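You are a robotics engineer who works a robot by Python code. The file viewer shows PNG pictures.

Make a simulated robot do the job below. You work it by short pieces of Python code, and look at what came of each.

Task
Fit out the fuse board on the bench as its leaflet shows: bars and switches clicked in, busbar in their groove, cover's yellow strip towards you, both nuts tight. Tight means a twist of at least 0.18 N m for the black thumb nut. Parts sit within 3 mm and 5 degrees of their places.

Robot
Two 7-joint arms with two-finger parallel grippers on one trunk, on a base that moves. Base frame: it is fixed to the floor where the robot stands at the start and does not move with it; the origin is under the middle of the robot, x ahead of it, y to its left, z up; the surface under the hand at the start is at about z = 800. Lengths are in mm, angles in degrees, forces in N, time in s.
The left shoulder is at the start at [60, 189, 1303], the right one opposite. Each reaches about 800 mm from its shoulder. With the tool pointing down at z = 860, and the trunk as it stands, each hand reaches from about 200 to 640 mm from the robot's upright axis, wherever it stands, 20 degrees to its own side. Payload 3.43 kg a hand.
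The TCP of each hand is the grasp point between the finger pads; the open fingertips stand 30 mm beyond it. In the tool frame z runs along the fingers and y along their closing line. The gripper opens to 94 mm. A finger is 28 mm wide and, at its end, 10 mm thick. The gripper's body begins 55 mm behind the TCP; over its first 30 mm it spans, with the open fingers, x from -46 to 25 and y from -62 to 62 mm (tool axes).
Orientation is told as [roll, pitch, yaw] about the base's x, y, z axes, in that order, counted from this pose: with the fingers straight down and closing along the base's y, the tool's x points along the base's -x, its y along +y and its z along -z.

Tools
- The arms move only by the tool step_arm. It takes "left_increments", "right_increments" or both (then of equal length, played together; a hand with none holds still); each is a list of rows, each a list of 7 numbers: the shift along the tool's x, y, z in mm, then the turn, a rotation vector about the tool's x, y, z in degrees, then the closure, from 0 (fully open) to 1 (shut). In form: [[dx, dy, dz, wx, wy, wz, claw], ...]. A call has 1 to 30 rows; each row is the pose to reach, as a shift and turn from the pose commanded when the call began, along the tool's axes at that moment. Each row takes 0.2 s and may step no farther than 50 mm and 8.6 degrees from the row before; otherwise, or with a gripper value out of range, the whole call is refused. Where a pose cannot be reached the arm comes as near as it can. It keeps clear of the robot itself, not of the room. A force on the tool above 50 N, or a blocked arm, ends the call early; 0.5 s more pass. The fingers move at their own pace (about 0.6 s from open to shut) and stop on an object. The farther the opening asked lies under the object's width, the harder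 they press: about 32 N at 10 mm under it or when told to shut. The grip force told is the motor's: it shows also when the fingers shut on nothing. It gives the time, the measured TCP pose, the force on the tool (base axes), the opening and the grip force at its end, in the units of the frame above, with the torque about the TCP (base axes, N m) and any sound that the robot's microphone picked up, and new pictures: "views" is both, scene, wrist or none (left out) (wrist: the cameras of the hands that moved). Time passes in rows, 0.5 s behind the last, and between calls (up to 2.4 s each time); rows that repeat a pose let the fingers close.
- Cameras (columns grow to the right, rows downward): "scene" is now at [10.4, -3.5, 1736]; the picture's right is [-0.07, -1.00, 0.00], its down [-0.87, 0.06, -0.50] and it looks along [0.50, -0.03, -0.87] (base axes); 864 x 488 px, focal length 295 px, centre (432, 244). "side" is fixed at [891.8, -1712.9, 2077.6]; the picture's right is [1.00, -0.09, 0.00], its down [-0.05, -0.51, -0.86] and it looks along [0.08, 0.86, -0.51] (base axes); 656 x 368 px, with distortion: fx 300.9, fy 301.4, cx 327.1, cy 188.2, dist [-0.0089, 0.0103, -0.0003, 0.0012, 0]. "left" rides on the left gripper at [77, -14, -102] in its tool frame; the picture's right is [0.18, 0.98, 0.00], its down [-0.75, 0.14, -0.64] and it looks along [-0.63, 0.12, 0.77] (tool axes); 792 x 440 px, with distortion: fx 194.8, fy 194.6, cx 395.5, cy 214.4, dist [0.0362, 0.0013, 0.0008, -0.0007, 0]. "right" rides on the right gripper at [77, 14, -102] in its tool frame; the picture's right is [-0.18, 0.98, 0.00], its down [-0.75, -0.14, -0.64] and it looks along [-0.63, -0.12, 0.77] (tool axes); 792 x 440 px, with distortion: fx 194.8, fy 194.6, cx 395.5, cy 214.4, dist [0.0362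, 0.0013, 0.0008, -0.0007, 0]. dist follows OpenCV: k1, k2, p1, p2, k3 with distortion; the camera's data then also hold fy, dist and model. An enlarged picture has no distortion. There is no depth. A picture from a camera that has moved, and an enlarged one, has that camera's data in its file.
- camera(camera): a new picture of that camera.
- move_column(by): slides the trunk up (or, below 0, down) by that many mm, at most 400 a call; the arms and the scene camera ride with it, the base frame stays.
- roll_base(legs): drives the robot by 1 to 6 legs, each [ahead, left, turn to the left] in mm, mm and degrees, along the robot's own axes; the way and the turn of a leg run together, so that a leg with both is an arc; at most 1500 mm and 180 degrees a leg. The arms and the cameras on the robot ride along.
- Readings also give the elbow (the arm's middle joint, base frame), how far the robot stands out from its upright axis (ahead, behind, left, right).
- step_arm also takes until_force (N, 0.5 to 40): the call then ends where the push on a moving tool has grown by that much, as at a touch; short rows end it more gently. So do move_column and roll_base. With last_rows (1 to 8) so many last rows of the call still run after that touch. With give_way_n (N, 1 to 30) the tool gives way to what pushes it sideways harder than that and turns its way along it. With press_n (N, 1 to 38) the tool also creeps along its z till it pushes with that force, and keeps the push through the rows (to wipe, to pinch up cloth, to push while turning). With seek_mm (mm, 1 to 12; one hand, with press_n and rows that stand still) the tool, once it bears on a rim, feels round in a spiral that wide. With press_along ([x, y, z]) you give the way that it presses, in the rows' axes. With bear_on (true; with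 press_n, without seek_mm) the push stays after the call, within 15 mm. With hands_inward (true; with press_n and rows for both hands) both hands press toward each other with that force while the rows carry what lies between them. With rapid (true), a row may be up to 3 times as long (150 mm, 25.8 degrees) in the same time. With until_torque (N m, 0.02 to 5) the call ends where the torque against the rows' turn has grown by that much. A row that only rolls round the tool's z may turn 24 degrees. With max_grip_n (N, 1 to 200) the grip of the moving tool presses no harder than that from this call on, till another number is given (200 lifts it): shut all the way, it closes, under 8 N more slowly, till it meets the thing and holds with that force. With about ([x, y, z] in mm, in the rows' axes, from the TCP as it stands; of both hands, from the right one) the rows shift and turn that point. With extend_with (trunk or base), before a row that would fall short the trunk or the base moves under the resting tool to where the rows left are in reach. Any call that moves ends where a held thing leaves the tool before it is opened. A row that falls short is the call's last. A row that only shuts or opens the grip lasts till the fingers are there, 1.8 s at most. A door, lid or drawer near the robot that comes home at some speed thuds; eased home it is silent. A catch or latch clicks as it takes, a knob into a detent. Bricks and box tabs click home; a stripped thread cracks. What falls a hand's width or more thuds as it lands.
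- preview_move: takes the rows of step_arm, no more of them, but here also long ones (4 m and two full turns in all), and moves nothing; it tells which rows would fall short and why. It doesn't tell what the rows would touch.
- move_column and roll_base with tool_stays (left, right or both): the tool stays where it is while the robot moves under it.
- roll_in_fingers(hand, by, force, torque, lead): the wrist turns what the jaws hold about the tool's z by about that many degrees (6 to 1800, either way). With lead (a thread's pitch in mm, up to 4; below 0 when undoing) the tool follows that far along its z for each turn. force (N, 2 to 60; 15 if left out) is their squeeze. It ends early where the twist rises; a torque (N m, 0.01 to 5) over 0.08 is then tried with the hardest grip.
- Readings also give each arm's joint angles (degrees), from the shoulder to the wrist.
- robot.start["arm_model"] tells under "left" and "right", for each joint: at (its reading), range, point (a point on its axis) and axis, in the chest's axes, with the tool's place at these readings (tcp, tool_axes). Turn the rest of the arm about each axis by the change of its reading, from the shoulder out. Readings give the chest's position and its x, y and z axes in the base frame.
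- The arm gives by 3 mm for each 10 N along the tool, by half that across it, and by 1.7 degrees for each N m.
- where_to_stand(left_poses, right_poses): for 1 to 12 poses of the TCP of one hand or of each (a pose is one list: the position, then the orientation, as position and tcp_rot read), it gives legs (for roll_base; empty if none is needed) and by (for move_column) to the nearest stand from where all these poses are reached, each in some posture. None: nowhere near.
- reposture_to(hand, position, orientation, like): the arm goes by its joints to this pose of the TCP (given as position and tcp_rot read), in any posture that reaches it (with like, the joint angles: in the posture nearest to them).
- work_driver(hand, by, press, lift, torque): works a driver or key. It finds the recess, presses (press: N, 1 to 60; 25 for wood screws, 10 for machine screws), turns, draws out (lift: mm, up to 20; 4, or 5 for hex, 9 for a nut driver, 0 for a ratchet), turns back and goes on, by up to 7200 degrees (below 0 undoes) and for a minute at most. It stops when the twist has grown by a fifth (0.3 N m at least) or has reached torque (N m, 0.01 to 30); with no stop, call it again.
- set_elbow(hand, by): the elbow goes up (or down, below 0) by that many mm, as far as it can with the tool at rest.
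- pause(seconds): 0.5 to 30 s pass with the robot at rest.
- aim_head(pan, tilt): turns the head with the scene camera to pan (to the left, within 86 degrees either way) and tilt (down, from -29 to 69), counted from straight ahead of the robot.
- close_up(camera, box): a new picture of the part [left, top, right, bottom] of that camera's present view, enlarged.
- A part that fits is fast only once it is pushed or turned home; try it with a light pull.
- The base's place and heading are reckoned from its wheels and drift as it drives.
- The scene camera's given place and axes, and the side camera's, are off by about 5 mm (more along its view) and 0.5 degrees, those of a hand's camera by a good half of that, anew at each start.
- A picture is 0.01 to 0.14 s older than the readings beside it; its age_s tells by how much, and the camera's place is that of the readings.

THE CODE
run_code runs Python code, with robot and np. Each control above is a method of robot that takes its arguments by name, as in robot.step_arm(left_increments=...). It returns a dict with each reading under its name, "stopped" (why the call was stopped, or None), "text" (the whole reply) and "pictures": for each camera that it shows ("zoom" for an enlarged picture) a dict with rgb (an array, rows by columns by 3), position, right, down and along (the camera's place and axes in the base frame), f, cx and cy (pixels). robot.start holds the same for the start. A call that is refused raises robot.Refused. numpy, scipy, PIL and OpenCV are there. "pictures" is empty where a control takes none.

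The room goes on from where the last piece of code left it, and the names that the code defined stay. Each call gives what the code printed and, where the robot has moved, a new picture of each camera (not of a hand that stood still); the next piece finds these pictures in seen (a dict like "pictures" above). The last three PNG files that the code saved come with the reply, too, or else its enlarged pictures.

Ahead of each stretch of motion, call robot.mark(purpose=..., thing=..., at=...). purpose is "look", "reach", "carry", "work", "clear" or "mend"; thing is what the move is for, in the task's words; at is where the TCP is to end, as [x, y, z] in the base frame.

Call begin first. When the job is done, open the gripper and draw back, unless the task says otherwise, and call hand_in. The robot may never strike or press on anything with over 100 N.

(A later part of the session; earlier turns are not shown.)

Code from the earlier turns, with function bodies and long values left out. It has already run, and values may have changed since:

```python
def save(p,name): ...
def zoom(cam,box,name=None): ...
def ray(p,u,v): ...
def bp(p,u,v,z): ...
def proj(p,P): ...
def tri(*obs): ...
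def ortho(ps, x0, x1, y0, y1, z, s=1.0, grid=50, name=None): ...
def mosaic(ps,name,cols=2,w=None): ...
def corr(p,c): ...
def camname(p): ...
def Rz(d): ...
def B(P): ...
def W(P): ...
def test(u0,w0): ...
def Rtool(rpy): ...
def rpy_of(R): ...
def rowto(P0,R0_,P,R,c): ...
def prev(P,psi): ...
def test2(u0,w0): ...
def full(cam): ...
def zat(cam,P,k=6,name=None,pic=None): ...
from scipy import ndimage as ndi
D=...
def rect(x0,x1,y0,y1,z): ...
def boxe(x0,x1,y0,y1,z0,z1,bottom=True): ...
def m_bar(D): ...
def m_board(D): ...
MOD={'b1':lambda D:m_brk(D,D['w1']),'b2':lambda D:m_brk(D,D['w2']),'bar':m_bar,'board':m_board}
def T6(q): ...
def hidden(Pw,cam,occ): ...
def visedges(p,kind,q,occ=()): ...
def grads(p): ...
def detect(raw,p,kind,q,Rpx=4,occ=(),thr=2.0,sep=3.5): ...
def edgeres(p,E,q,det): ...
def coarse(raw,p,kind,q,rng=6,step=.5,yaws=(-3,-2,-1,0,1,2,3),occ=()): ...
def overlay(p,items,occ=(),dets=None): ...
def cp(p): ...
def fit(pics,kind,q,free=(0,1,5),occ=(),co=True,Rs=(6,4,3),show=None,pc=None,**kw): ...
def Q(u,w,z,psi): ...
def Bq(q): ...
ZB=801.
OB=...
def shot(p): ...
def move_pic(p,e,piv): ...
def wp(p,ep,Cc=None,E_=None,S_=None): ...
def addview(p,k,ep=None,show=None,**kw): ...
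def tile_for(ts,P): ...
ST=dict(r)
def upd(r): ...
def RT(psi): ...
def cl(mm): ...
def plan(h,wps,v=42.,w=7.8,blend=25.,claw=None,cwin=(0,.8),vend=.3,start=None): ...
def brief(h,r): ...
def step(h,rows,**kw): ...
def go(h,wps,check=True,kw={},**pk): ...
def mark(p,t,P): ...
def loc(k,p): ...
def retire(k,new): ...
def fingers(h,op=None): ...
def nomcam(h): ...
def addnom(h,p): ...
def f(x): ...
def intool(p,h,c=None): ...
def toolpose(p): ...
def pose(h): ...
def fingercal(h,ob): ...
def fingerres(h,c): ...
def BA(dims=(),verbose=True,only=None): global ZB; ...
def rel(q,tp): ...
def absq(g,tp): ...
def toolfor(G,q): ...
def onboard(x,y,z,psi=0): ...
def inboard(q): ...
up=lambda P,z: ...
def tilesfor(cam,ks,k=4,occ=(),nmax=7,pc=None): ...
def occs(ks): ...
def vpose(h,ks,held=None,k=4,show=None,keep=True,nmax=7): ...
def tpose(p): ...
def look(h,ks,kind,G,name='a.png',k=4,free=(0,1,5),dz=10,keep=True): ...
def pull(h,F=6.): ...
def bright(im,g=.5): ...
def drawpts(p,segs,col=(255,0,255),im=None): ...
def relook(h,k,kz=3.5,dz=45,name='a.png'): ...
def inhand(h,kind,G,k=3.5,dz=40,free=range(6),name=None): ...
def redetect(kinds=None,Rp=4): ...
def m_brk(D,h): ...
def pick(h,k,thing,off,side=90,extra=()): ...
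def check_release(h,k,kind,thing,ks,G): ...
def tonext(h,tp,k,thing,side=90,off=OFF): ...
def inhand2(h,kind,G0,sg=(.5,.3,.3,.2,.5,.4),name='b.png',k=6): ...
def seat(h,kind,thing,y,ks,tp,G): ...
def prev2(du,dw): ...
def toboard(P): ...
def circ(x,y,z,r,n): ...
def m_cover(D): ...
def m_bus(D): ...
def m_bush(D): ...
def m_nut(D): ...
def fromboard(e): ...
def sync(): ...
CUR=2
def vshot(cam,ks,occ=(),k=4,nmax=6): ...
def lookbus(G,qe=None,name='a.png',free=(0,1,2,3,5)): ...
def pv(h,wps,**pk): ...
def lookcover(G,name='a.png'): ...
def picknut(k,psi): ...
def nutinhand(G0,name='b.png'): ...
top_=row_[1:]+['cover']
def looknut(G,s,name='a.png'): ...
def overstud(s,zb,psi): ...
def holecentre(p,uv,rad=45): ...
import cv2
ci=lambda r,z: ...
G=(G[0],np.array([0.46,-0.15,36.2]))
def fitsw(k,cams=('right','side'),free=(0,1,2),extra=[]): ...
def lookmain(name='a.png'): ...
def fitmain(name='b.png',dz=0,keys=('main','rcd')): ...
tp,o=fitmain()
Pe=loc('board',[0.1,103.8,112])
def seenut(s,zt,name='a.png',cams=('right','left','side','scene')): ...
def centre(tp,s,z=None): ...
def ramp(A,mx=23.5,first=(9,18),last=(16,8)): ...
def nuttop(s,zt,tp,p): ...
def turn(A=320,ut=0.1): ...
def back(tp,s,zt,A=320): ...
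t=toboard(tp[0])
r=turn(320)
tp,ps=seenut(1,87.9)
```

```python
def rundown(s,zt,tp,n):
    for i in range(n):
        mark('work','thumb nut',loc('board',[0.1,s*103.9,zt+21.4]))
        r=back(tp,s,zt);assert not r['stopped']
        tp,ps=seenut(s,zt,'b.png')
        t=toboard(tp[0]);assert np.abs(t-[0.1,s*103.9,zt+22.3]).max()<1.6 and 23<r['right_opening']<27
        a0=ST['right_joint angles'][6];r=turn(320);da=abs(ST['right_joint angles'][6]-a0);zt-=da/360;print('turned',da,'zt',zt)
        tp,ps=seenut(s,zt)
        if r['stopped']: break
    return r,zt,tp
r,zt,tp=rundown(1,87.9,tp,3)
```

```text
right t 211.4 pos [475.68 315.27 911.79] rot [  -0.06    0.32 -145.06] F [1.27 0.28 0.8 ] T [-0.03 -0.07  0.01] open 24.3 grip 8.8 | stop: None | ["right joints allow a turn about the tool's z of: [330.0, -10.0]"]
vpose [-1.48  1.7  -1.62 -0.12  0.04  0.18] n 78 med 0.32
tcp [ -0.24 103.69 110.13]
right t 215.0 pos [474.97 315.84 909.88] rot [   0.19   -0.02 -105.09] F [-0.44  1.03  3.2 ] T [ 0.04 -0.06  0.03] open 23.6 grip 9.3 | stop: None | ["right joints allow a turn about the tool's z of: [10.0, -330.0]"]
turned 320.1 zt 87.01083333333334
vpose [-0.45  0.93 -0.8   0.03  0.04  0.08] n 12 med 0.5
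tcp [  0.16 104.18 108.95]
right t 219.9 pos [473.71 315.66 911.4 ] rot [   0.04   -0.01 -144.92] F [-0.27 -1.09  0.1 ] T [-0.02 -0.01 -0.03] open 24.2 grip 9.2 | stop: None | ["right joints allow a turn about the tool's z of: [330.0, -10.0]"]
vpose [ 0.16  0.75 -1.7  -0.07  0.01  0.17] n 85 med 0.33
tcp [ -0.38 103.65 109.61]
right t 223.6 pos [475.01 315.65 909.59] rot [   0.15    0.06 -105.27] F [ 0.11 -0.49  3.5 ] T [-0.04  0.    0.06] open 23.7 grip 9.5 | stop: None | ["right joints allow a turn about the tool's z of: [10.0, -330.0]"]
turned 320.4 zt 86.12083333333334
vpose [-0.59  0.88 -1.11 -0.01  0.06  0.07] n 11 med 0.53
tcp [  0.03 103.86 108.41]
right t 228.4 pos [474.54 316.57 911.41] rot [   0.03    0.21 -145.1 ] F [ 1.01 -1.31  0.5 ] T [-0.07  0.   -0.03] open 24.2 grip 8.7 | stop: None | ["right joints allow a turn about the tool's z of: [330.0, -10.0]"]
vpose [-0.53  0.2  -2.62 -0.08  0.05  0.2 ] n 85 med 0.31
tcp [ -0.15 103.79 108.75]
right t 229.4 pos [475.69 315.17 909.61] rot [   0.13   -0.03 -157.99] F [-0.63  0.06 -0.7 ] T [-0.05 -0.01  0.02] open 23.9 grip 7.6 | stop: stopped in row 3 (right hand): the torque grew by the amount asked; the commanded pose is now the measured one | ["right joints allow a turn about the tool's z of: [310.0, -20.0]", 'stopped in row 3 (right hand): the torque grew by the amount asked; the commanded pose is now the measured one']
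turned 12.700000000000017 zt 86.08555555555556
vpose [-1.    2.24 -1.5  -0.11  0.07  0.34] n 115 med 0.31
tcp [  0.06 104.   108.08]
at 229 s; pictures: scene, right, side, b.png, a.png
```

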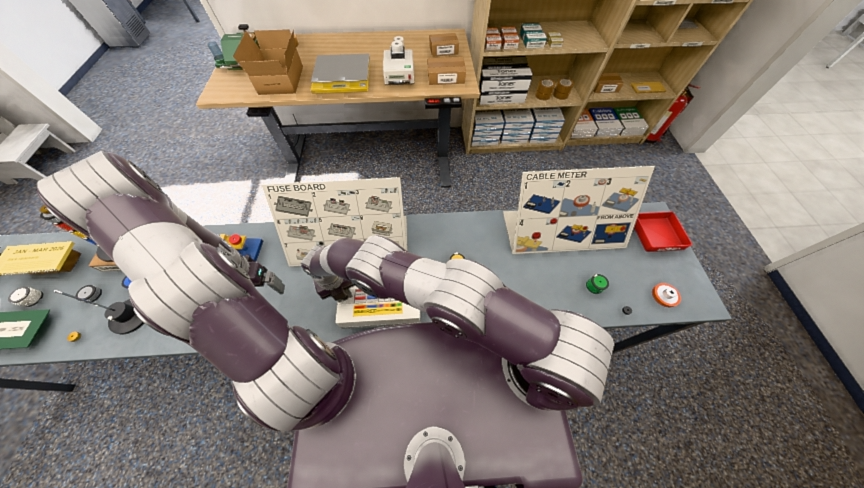

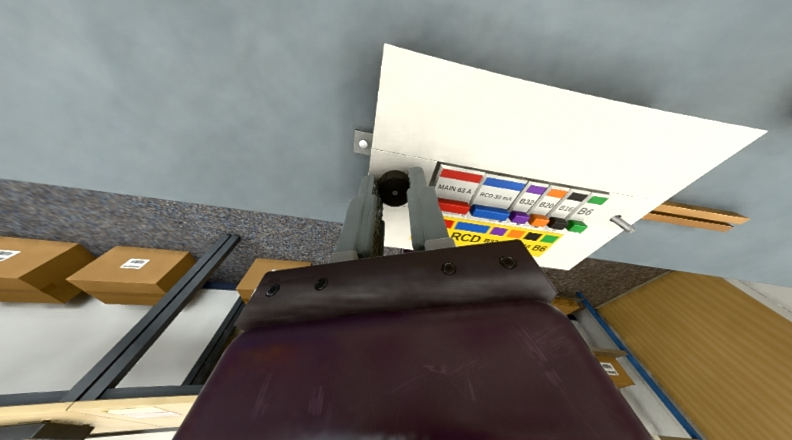

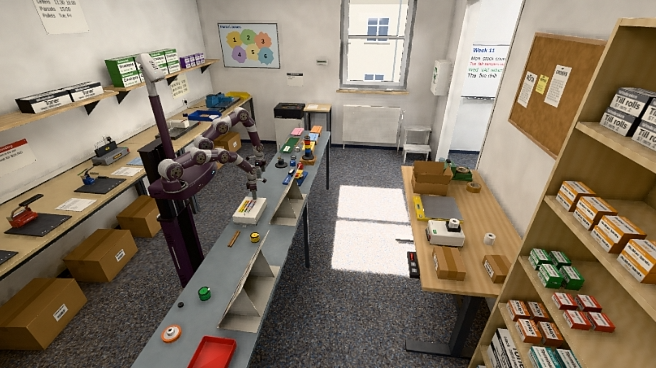

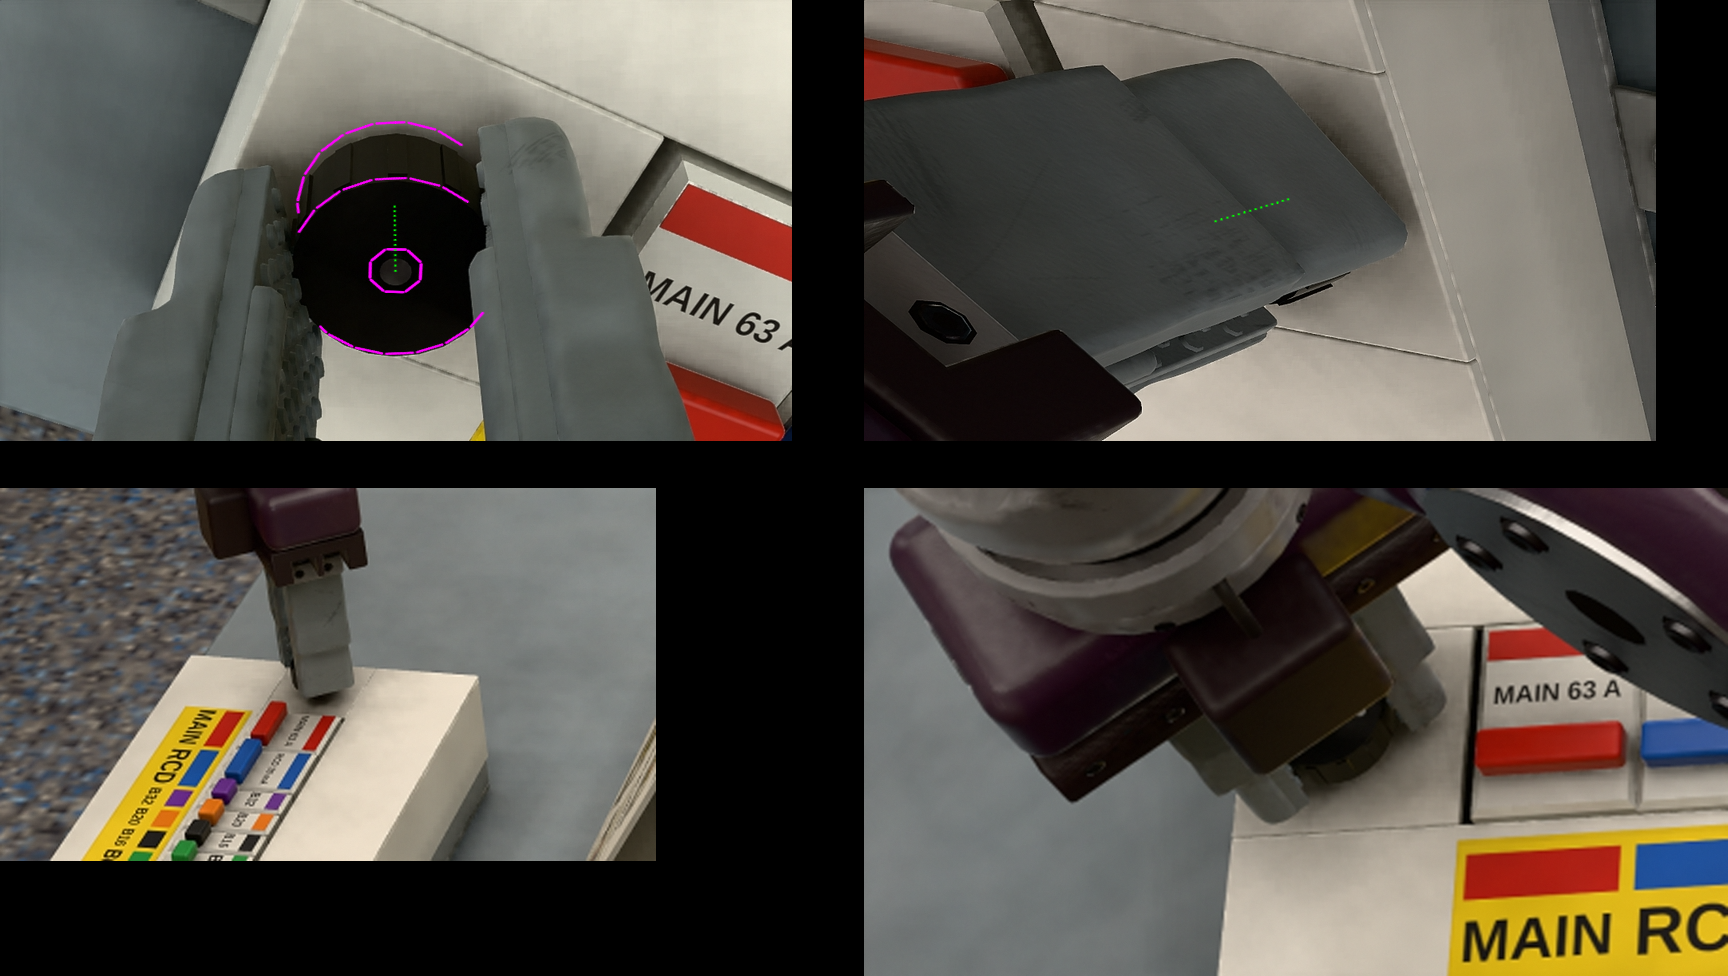

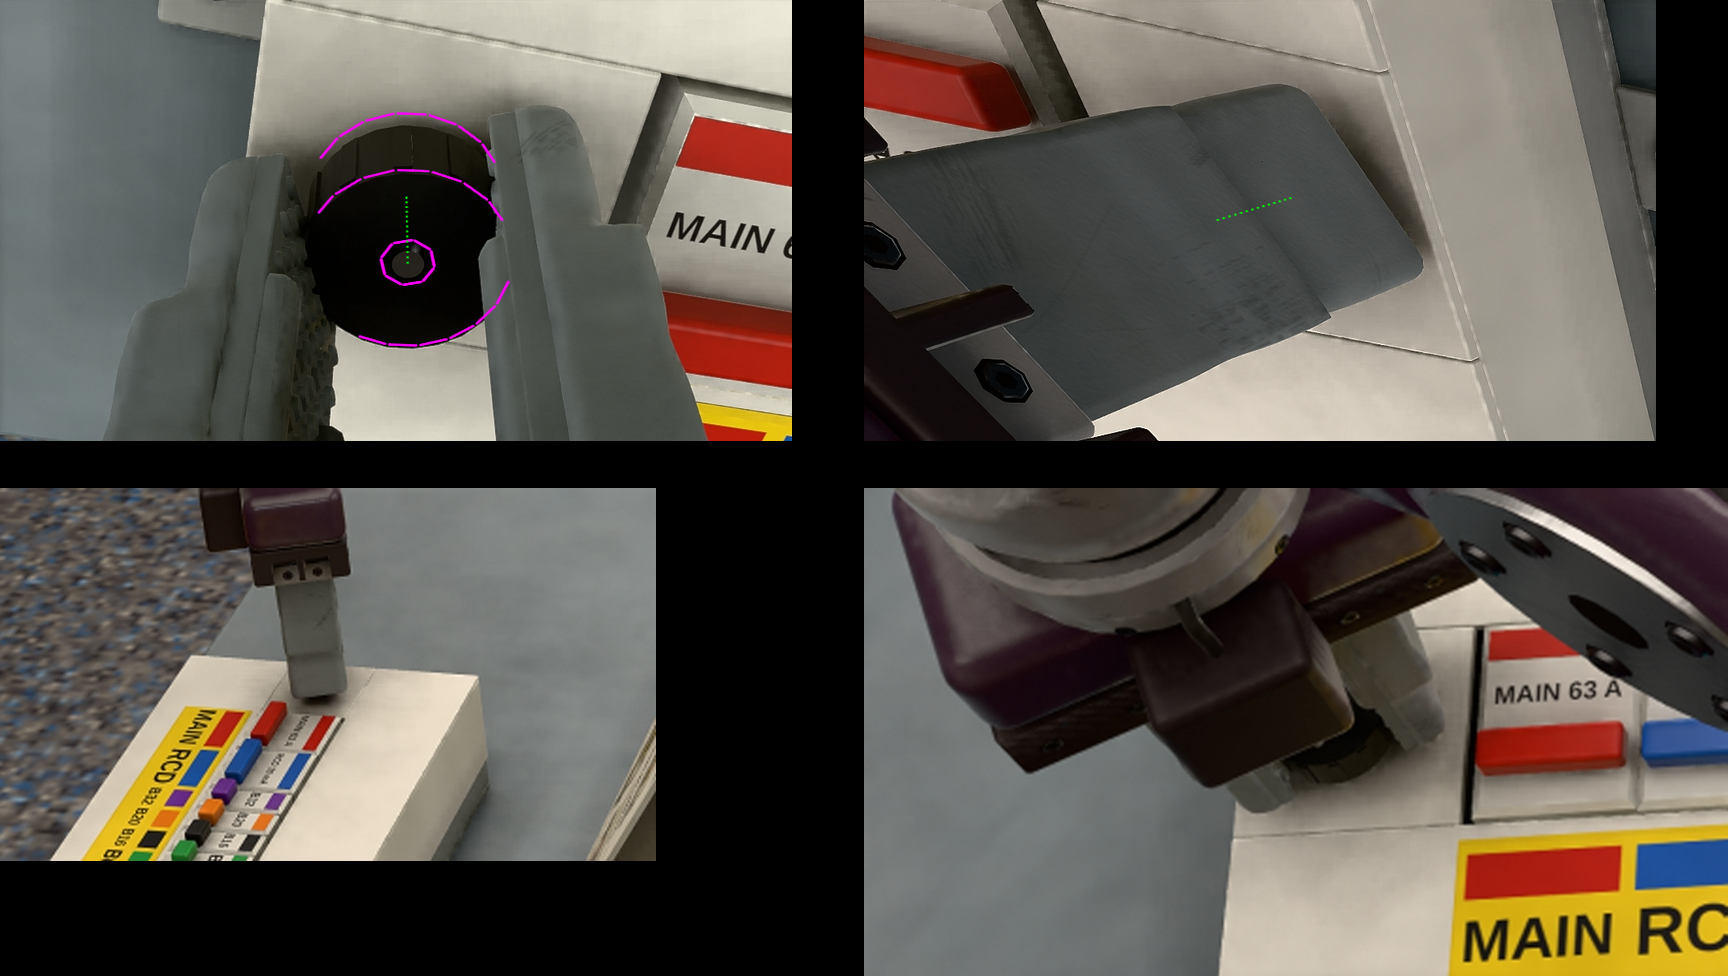

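```python
def nutpic(): 
    t=pose('right');return bright(zat('right',t[0]+t[1]@[0,0,26],8)['rgb'])
n0=nutpic()
mark('work','thumb nut',tp[0])
r=step('right',[[0,0,0.3,0,0,float(a),1.0] for a in (4,8,12,16,20)])
n1=nutpic();mosaic([n0,n1],'a.png')
```

```text
right t 231.0 pos [476.42 315.5  908.29] rot [   0.43    0.15 -177.87] F [-0.39 -1.01 -0.1 ] T [0.02 0.   0.1 ] open 24.9 grip 9.9 | stop: None | ["right joints allow a turn about the tool's z of: [290.0, -40.0]"]
at 231 s; pictures: scene, right, side, a.png
```

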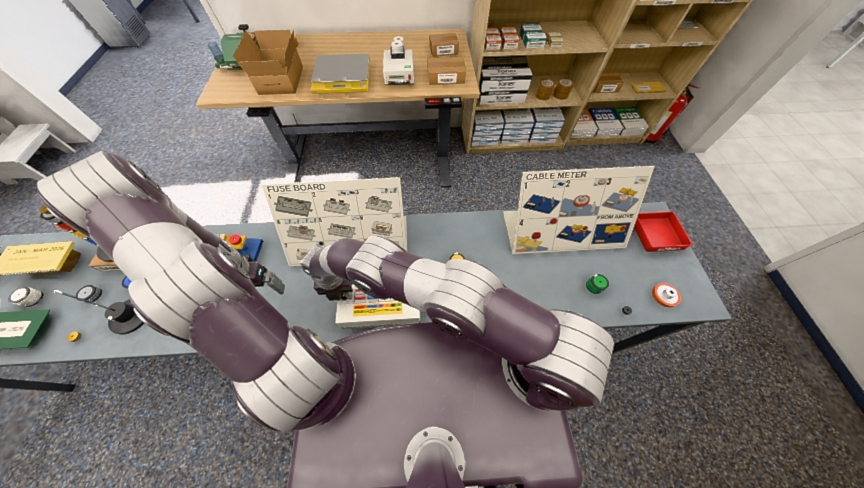

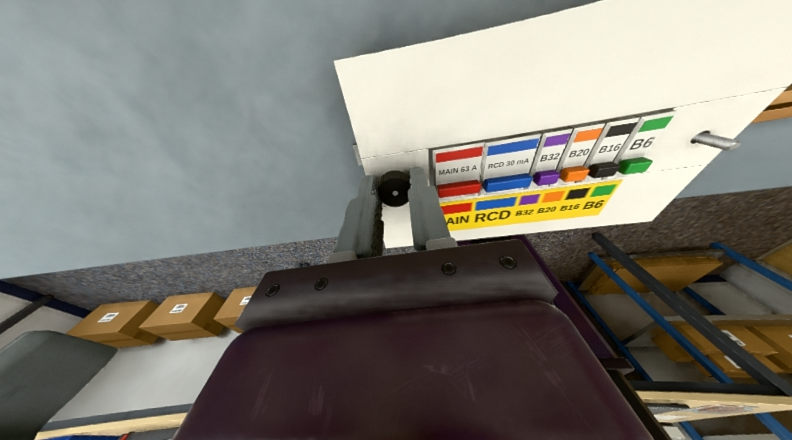

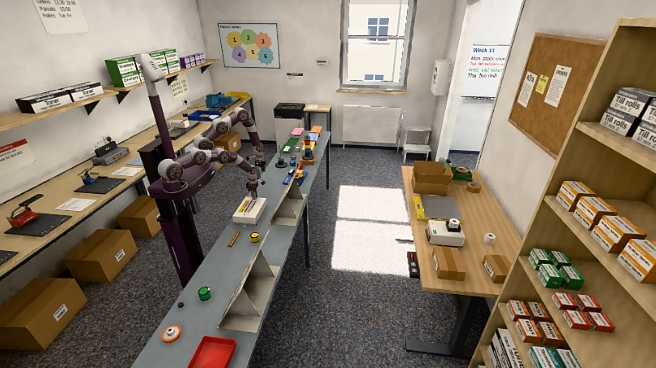

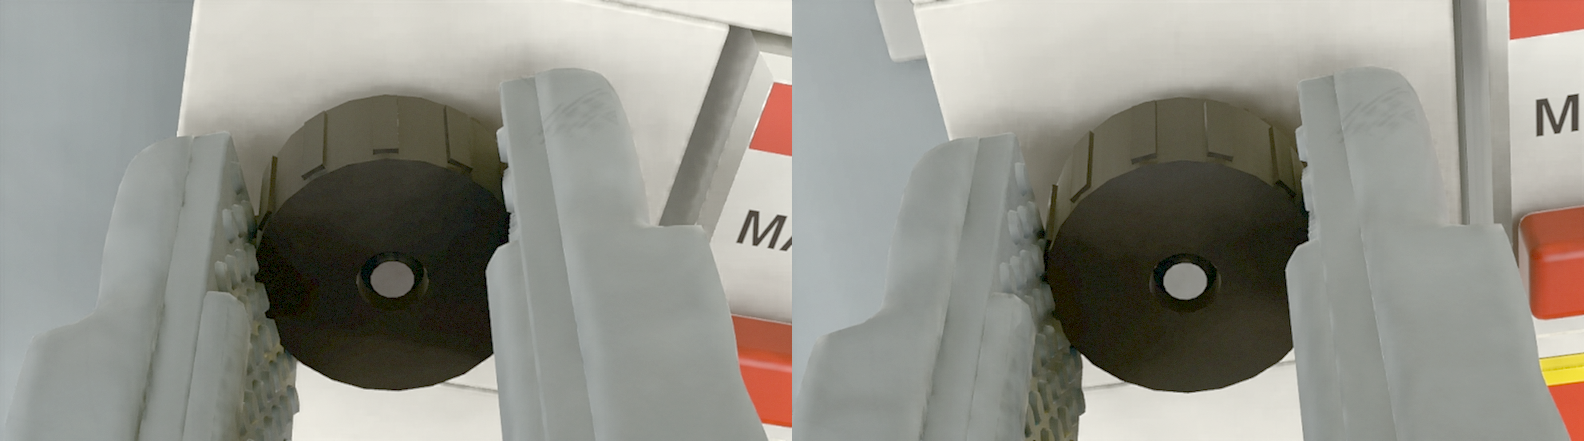

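```python
r=step('right',[[0,0,0,0,0,0,1.0],[0,0,0,0,0,0,1.0]]+[[0,0,0,0,0,float(a),1.0] for a in (3,6,9,12,15)],max_grip_n=200,until_torque=0.2)
n2=nutpic();mosaic([n1,n2],'a.png')
print([robot.camera(camera='right').get('right_torque') for i in range(4)])
```

```text
right t 232.8 pos [475.37 316.41 909.26] rot [  0.18   0.07 174.99] F [ 0.55 -0.18  0.5 ] T [ 0.11 -0.05 -0.02] open 24.3 grip 30.4 | stop: stopped in row 5 (right hand): the torque grew by the amount asked; the commanded pose is now the measured one | ["right joints allow a turn about the tool's z of: [290.0, -50.0]", 'stopped in row 5 (right hand): the torque grew by the amount asked; the commanded pose is now the measured one']
[None, None, None, None]
at 233 s; pictures: scene, right, side, a.png
```

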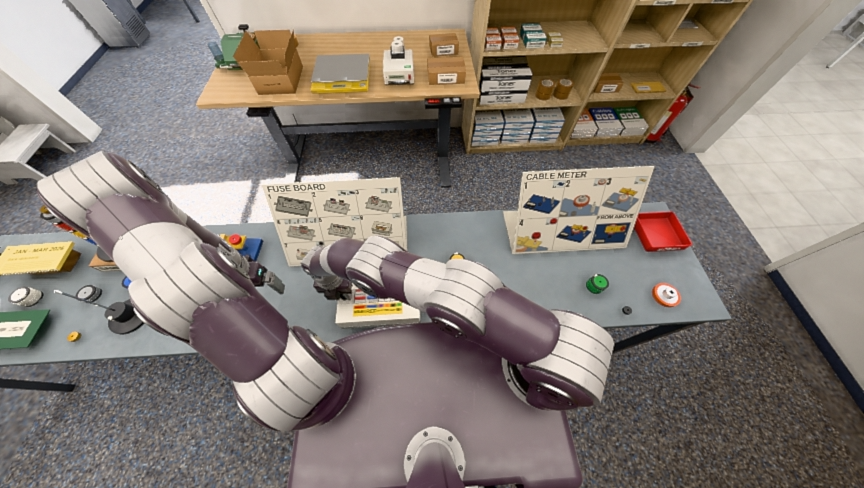

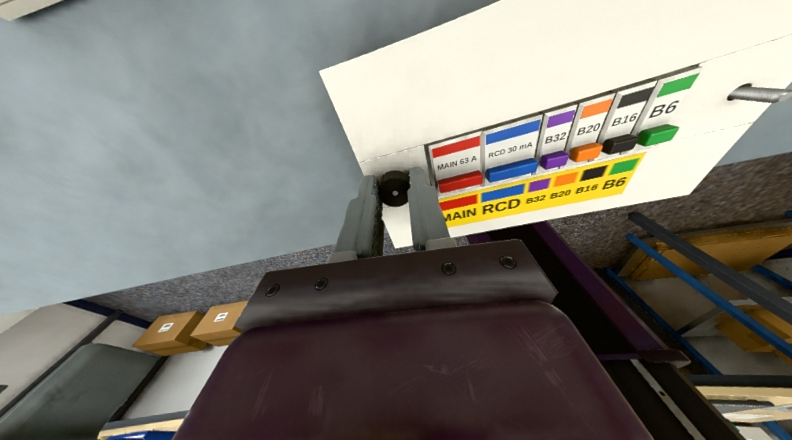

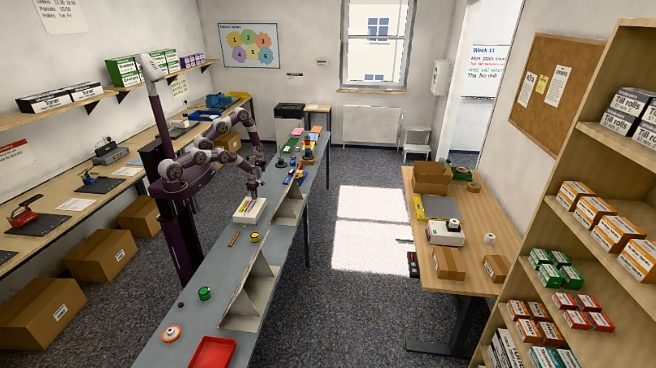

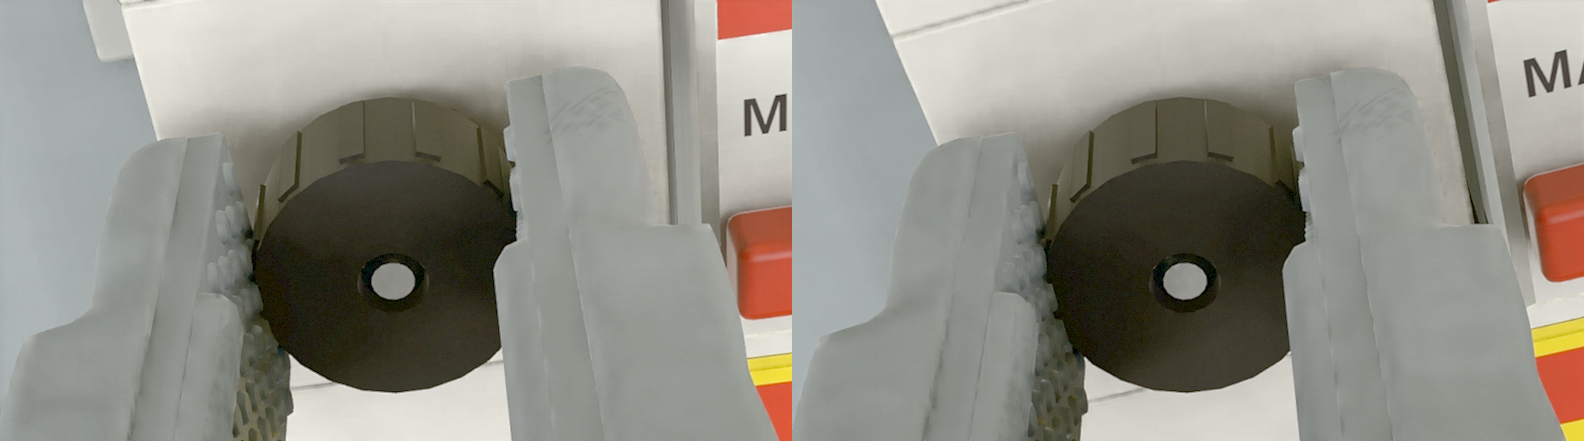

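```python
r=step('right',[[0,0,0,0,0,float(a),1.0] for a in (0.8,1.5)])
n3=nutpic();mosaic([n2,n3],'a.png')
```

```text
right t 233.4 pos [475.13 314.11 908.33] rot [  0.38  -0.01 174.33] F [-0.37 -1.11  0.3 ] T [-0.08  0.01  0.32] open 24.3 grip 30.5 | stop: None | ["right joints allow a turn about the tool's z of: [280.0, -50.0]"]
at 233 s; pictures: scene, side, a.png
```

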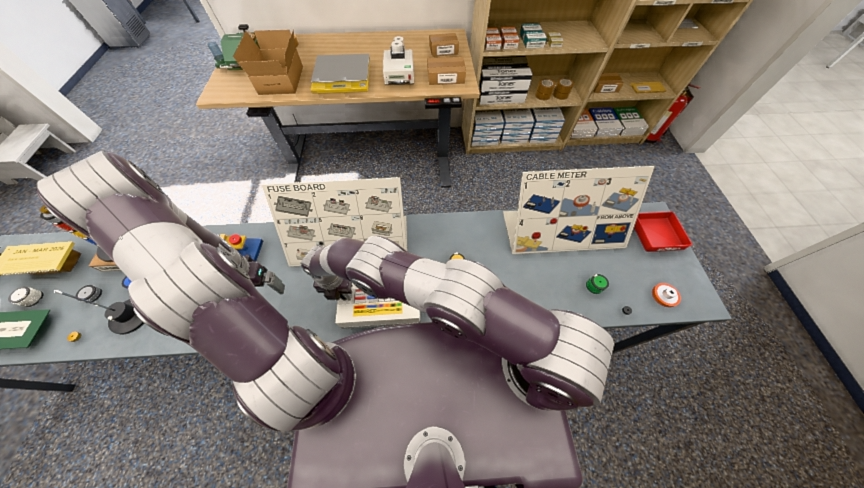

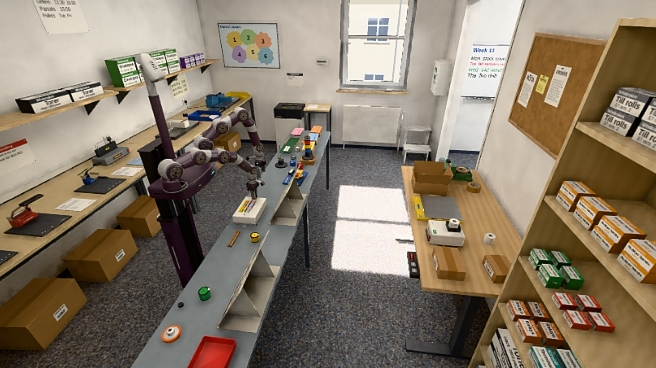

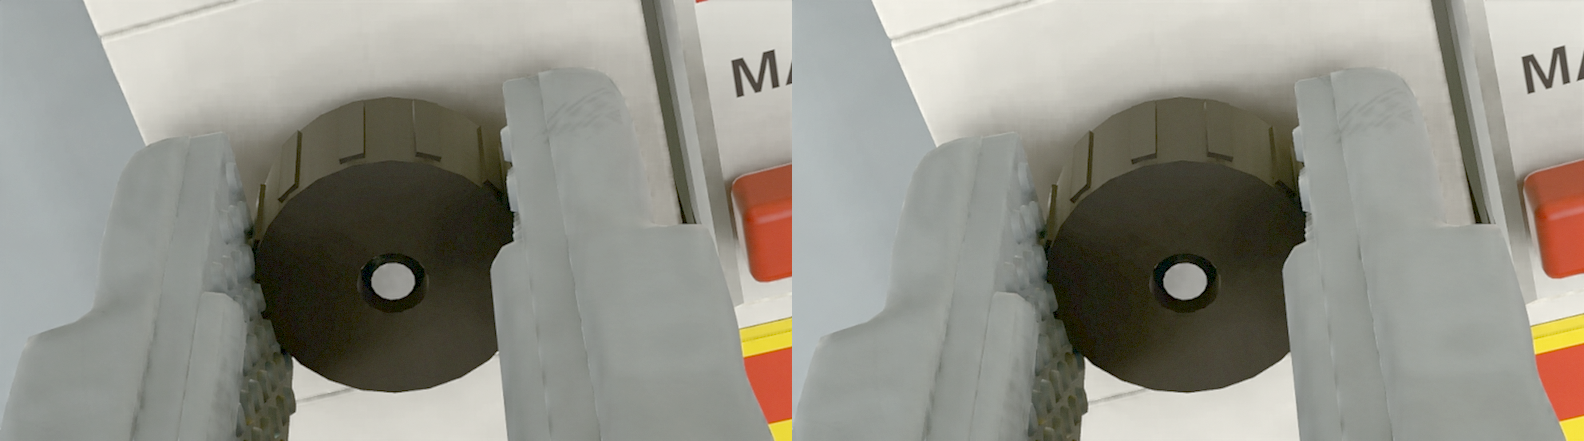

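```python
def m_nut(D):
    d=type('d',(),D);r=d.nr*.985
    Bx=[(-r*np.cos(t),r*np.cos(t),-r*np.sin(t),r*np.sin(t),d.nhh-d.nb,d.nhh) for t in np.radians([11,25,38,52,65,79])]
    return np.array(circ(0,0,d.nhh,d.nr,20)+circ(0,0,d.nhh-d.nb,d.nr,20)+circ(0,0,d.nhh,d.ni,8),float),np.array(Bx,float)
D['nb']=11.3;MOD['nut']=m_nut
pn=[zat('side',loc('nutB',[0,0,8]),14),zat('scene',loc('nutB',[0,0,8]),14)]
mosaic([overlay(wp(p,CUR),[OB['nutB']],[]) for p in pn]+pn,'a.png');print(Bq(OB['nutB'][1]))
tp=vpose('right',top_,('nut',(G[0],np.array([0,0,36.]))),keep=False,k=4);print(toboard(tp[0]))
Ph=loc('nutB',[0,0,62]);PSB=60
wpsB=[(up(tp[0],940),tp[1]),(W([490,260,958]),RT(168)),(W([560,0,960]),RT(135)),(W([545,-300,950]),RT(95)),(W([405,-565,925]),RT(PSB)),(up(Ph,895),RT(PSB)),(Ph,RT(PSB))]
rows=plan('right',wpsB,start=tp,v=48,claw=cl(44),cwin=(.1,.8));print(len(rows));print(robot.preview_move(right_increments=rows[:30])['text'])
```

```text
[ 391.21 -585.75  800.13    0.      0.      1.84]
vpose [ 0.13  2.83 -0.14 -0.03  0.03  0.26] n 153 med 0.35
[  0.3  104.04 108.08]
23
every row is in reach
at 233 s; pictures: scene, side, a.png
```

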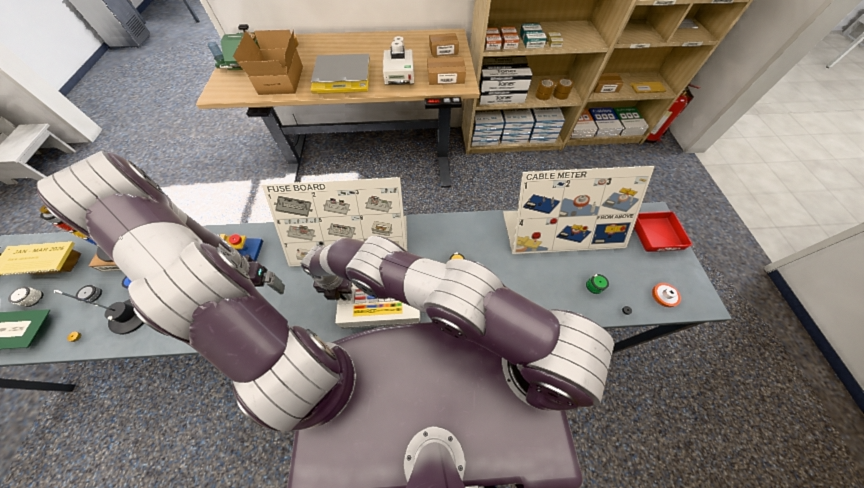

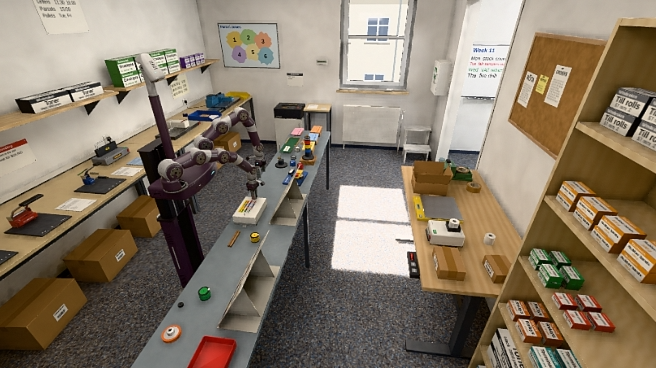

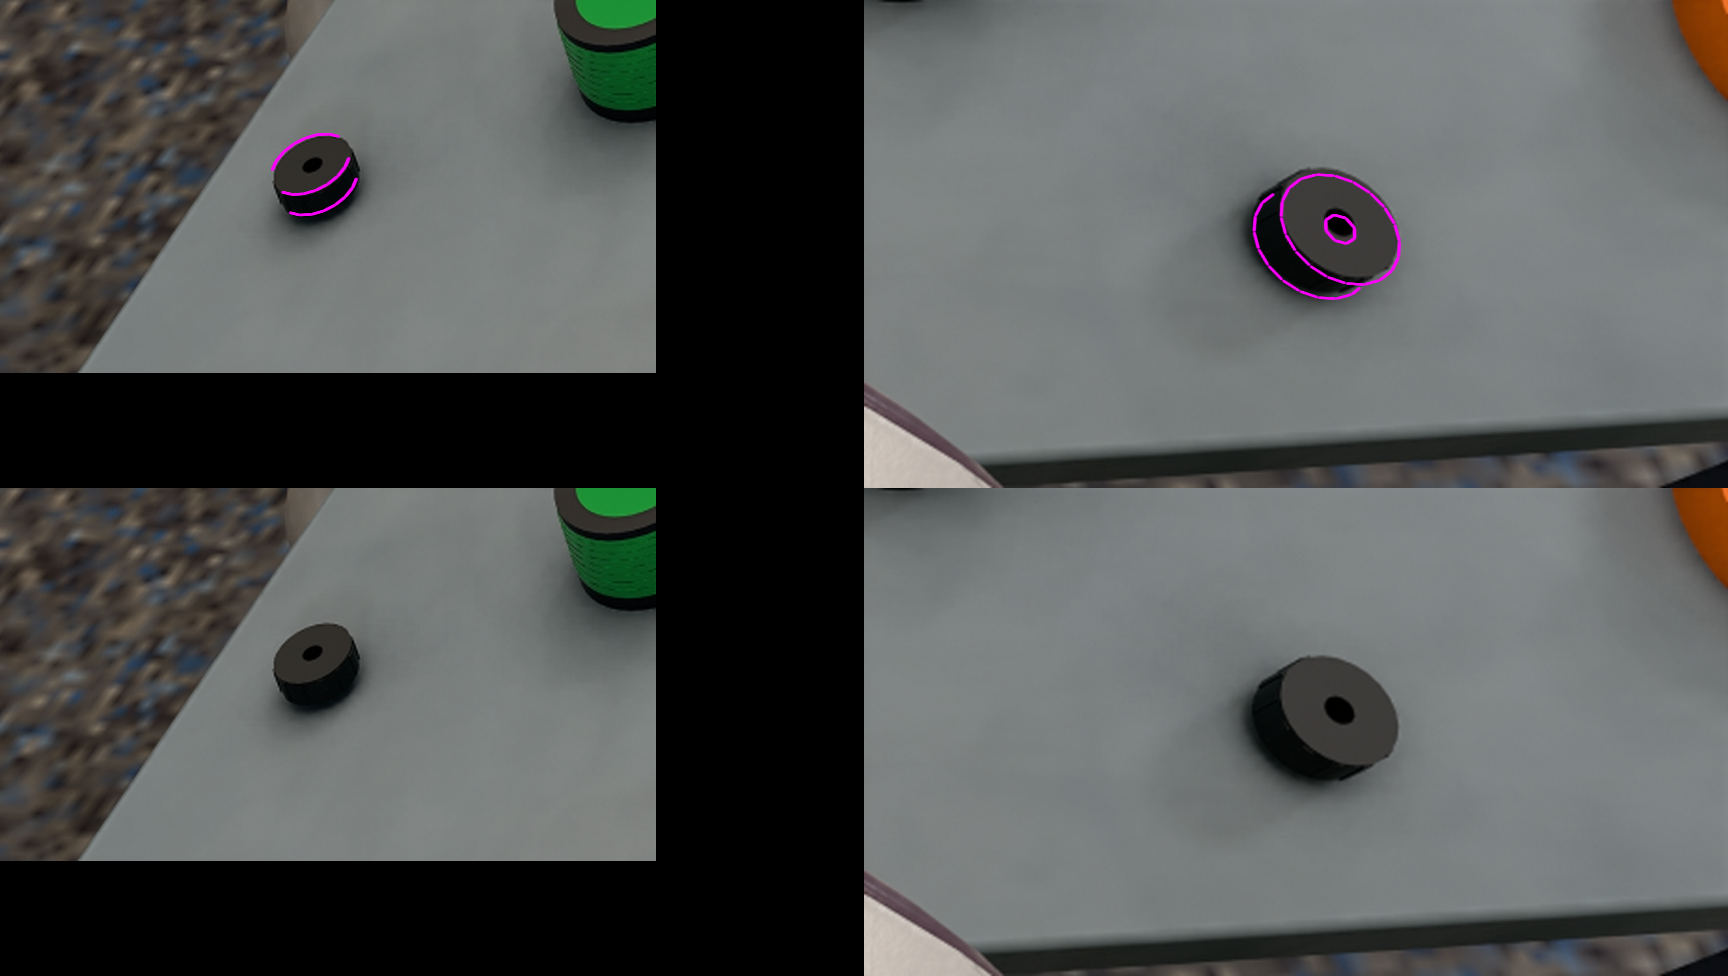

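```python
mark('clear','thumb nut',up(tp[0],940))
r=step('right',[[0,0,0,0,0,0,cl(31)]])
OB['nutL']=('nut',onboard(0.1,103.9,86.1-D['nhh']))
tp=vpose('right',top_,('nut',(G[0],np.array([0,0,36.]))),keep=False,k=4);print(toboard(tp[0]))
wpsB[0]=(up(tp[0],940),tp[1])
mark('reach','thumb nut',loc('nutB',[0,0,36.5]))
r=go('right',wpsB,start=tp,v=48,claw=cl(44),cwin=(.15,.8))
print(r['right_joint angles'])
pl=[zat('left',loc('board',[0,104,78]),8),zat('side',loc('board',[0,104,78]),14),zat('right',loc('nutB',[0,0,10]),6),zat('side',loc('nutB',[0,0,25]),14)]
mosaic([bright(p['rgb']) for p in pl],'a.png')
```

```text
right t 234.0 pos [474.77 315.84 909.38] rot [  0.58  -0.09 173.78] F [-1.09  0.27  0.3 ] T [0.01 0.   0.  ] open 31.5 grip 0.0 | stop: None | ["right joints allow a turn about the tool's z of: [280.0, -50.0]"]
vpose [ 0.15  1.34 -1.35  0.09 -0.03  0.23] n 147 med 0.34
[  0.34 104.6  107.93]
right t 239.7 pos [ 387.52 -587.25  856.94] rot [-0.03 -0.18 59.88] F [ 0.4  -0.42  0.4 ] T [-0.01 -0.02  0.  ] open 43.4 grip 0.1 | stop: None | ["right joints allow a turn about the tool's z of: [300.0, -40.0]"]
[67.6, 86.5, 16.2, 39.9, 0.5, 37.5, -128.1]
at 240 s; pictures: scene, right, side, a.png
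```

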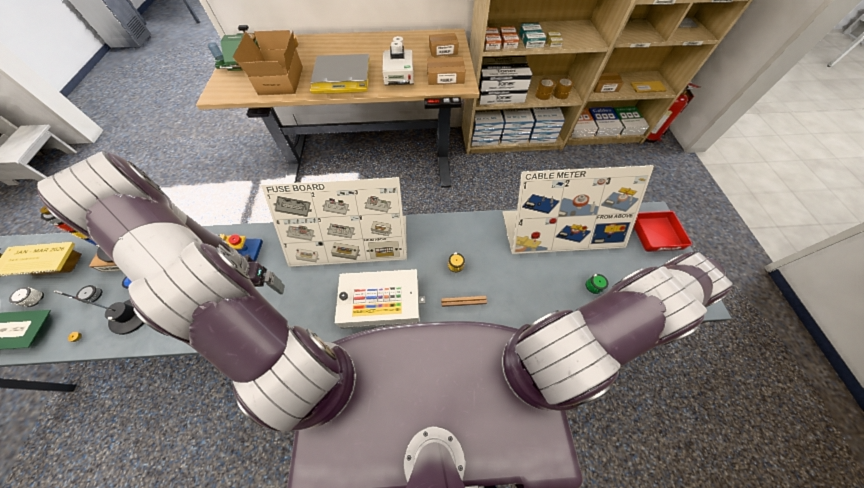

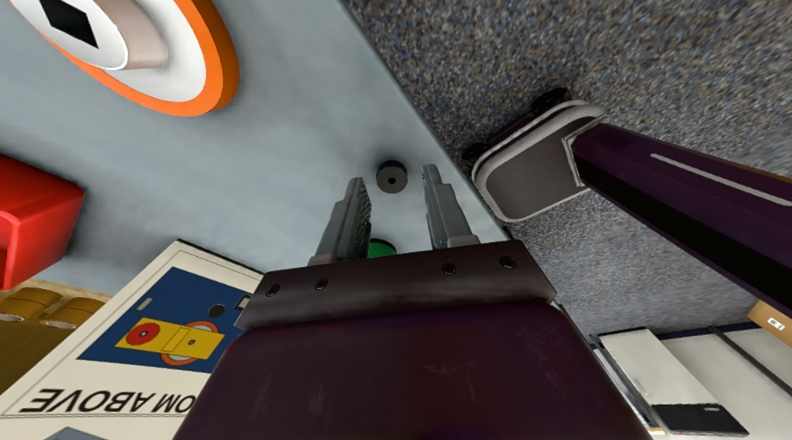

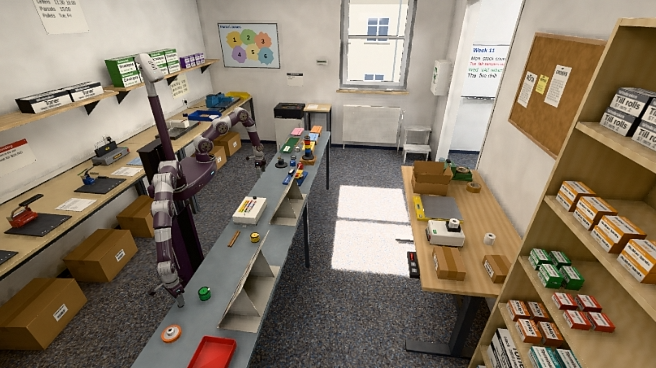

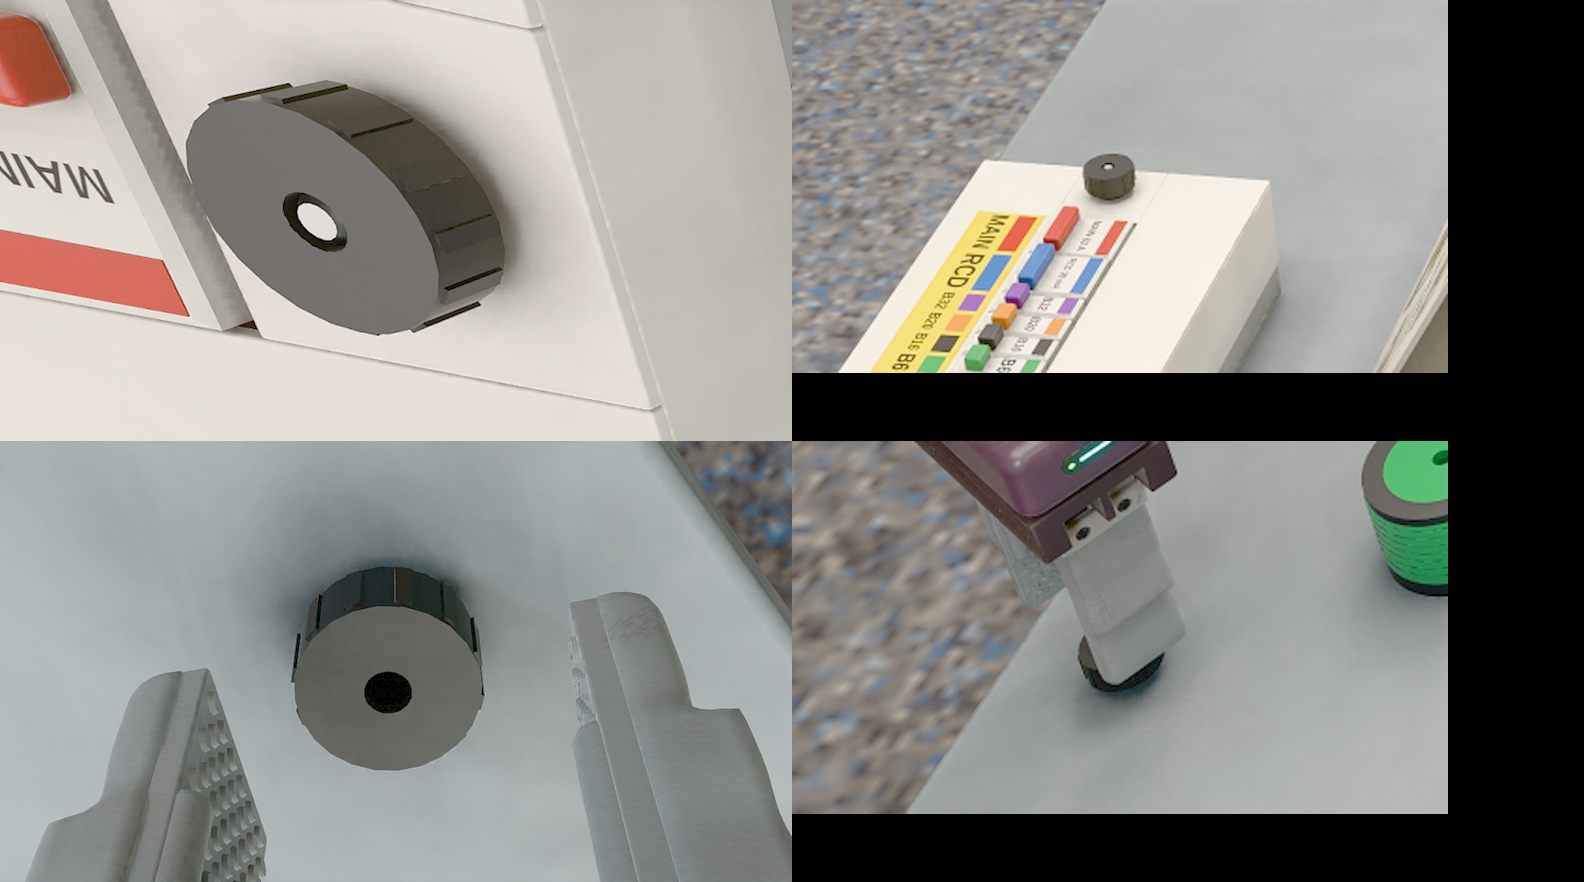

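```python
def topcircle(p,pc,z=None,c0=None):
    # sub-pixel hole centre of a nut
    g=ndi.gaussian_filter(p['rgb'].astype(float).mean(2),1.0);uv=c0;pts=[]
    for t in np.radians(np.arange(0,360,6)):
        rr=np.arange(10,36,.25);v=ndi.map_coordinates(g,[uv[1]+rr*np.sin(t),uv[0]+rr*np.cos(t)],order=1);i=np.gradient(v).argmax();pts.append([uv[0]+rr[i]*np.cos(t),uv[1]+rr[i]*np.sin(t)])
    return cv2.fitEllipse(np.array(pts,np.float32))
pn=pl[2];sh=[]
qn,i=fit(pn,*OB['nutB'],occ=fingers('right'),yaws=(0,));qn,i=fit(pn,'nut',qn,occ=fingers('right'),free=(0,1,2),co=False,show=sh);print(Bq(qn),i,rel(qn,toolpose(pn))[1])
q2=qn.copy();q2[2]=ZB+1;q2,i=fit(pn,'nut',q2,occ=fingers('right'),free=(0,1),co=False,show=sh);print(Bq(q2),i,rel(q2,toolpose(pn))[1])
vshot('left',top_,occ=fingers('left')+occs(['nutL']),k=4);vshot('side',top_,occ=occs(['nutL']),k=10);vshot('scene',top_,occ=occs(['nutL']),k=8)
pp=[zat('left',loc('board',[0,104,78]),8),zat('side',loc('board',[0,104,78]),14),zat('scene',loc('board',[0,104,78]),14)]
ql,i=fit(pp,'nut',OB['nutL'][1],free=(0,1,2),co=False,pc=[wp(p,CUR) for p in pp],show=sh);print(inboard(ql),i,'top',inboard(ql)[2]+D['nhh'])
mosaic(sh[:4],'a.png')
mosaic([zoom('scene',[322,236,370,263]),zoom('scene',[360,234,408,261]),zoom('scene',[280,238,328,265]),zat('side',loc('board',[0,-104,78]),14)],'b.png')
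```

```text
[ 390.12 -588.1   801.18    0.      0.      0.6 ] (35, 0.39) [-0.4  -2.65 55.77]
[ 390.14 -588.08  801.13    0.      0.      0.6 ] (35, 0.4) [-0.43 -2.65 55.82]
vshot left [ 0.43  0.47  0.12 -0.02 -0.11  0.11] 91 0.28
vshot side [ 0.04  0.01 -0.09 -0.03 -0.03 -0.05] 42 0.14
vshot scene [ 0.44  0.11 -2.16  0.01 -0.08  0.13] 45 0.39
[  0.05 103.84  71.92   0.     0.     0.  ] (65, 0.37) top 86.44006219972697
at 240 s; pictures: a.png, b.png
```

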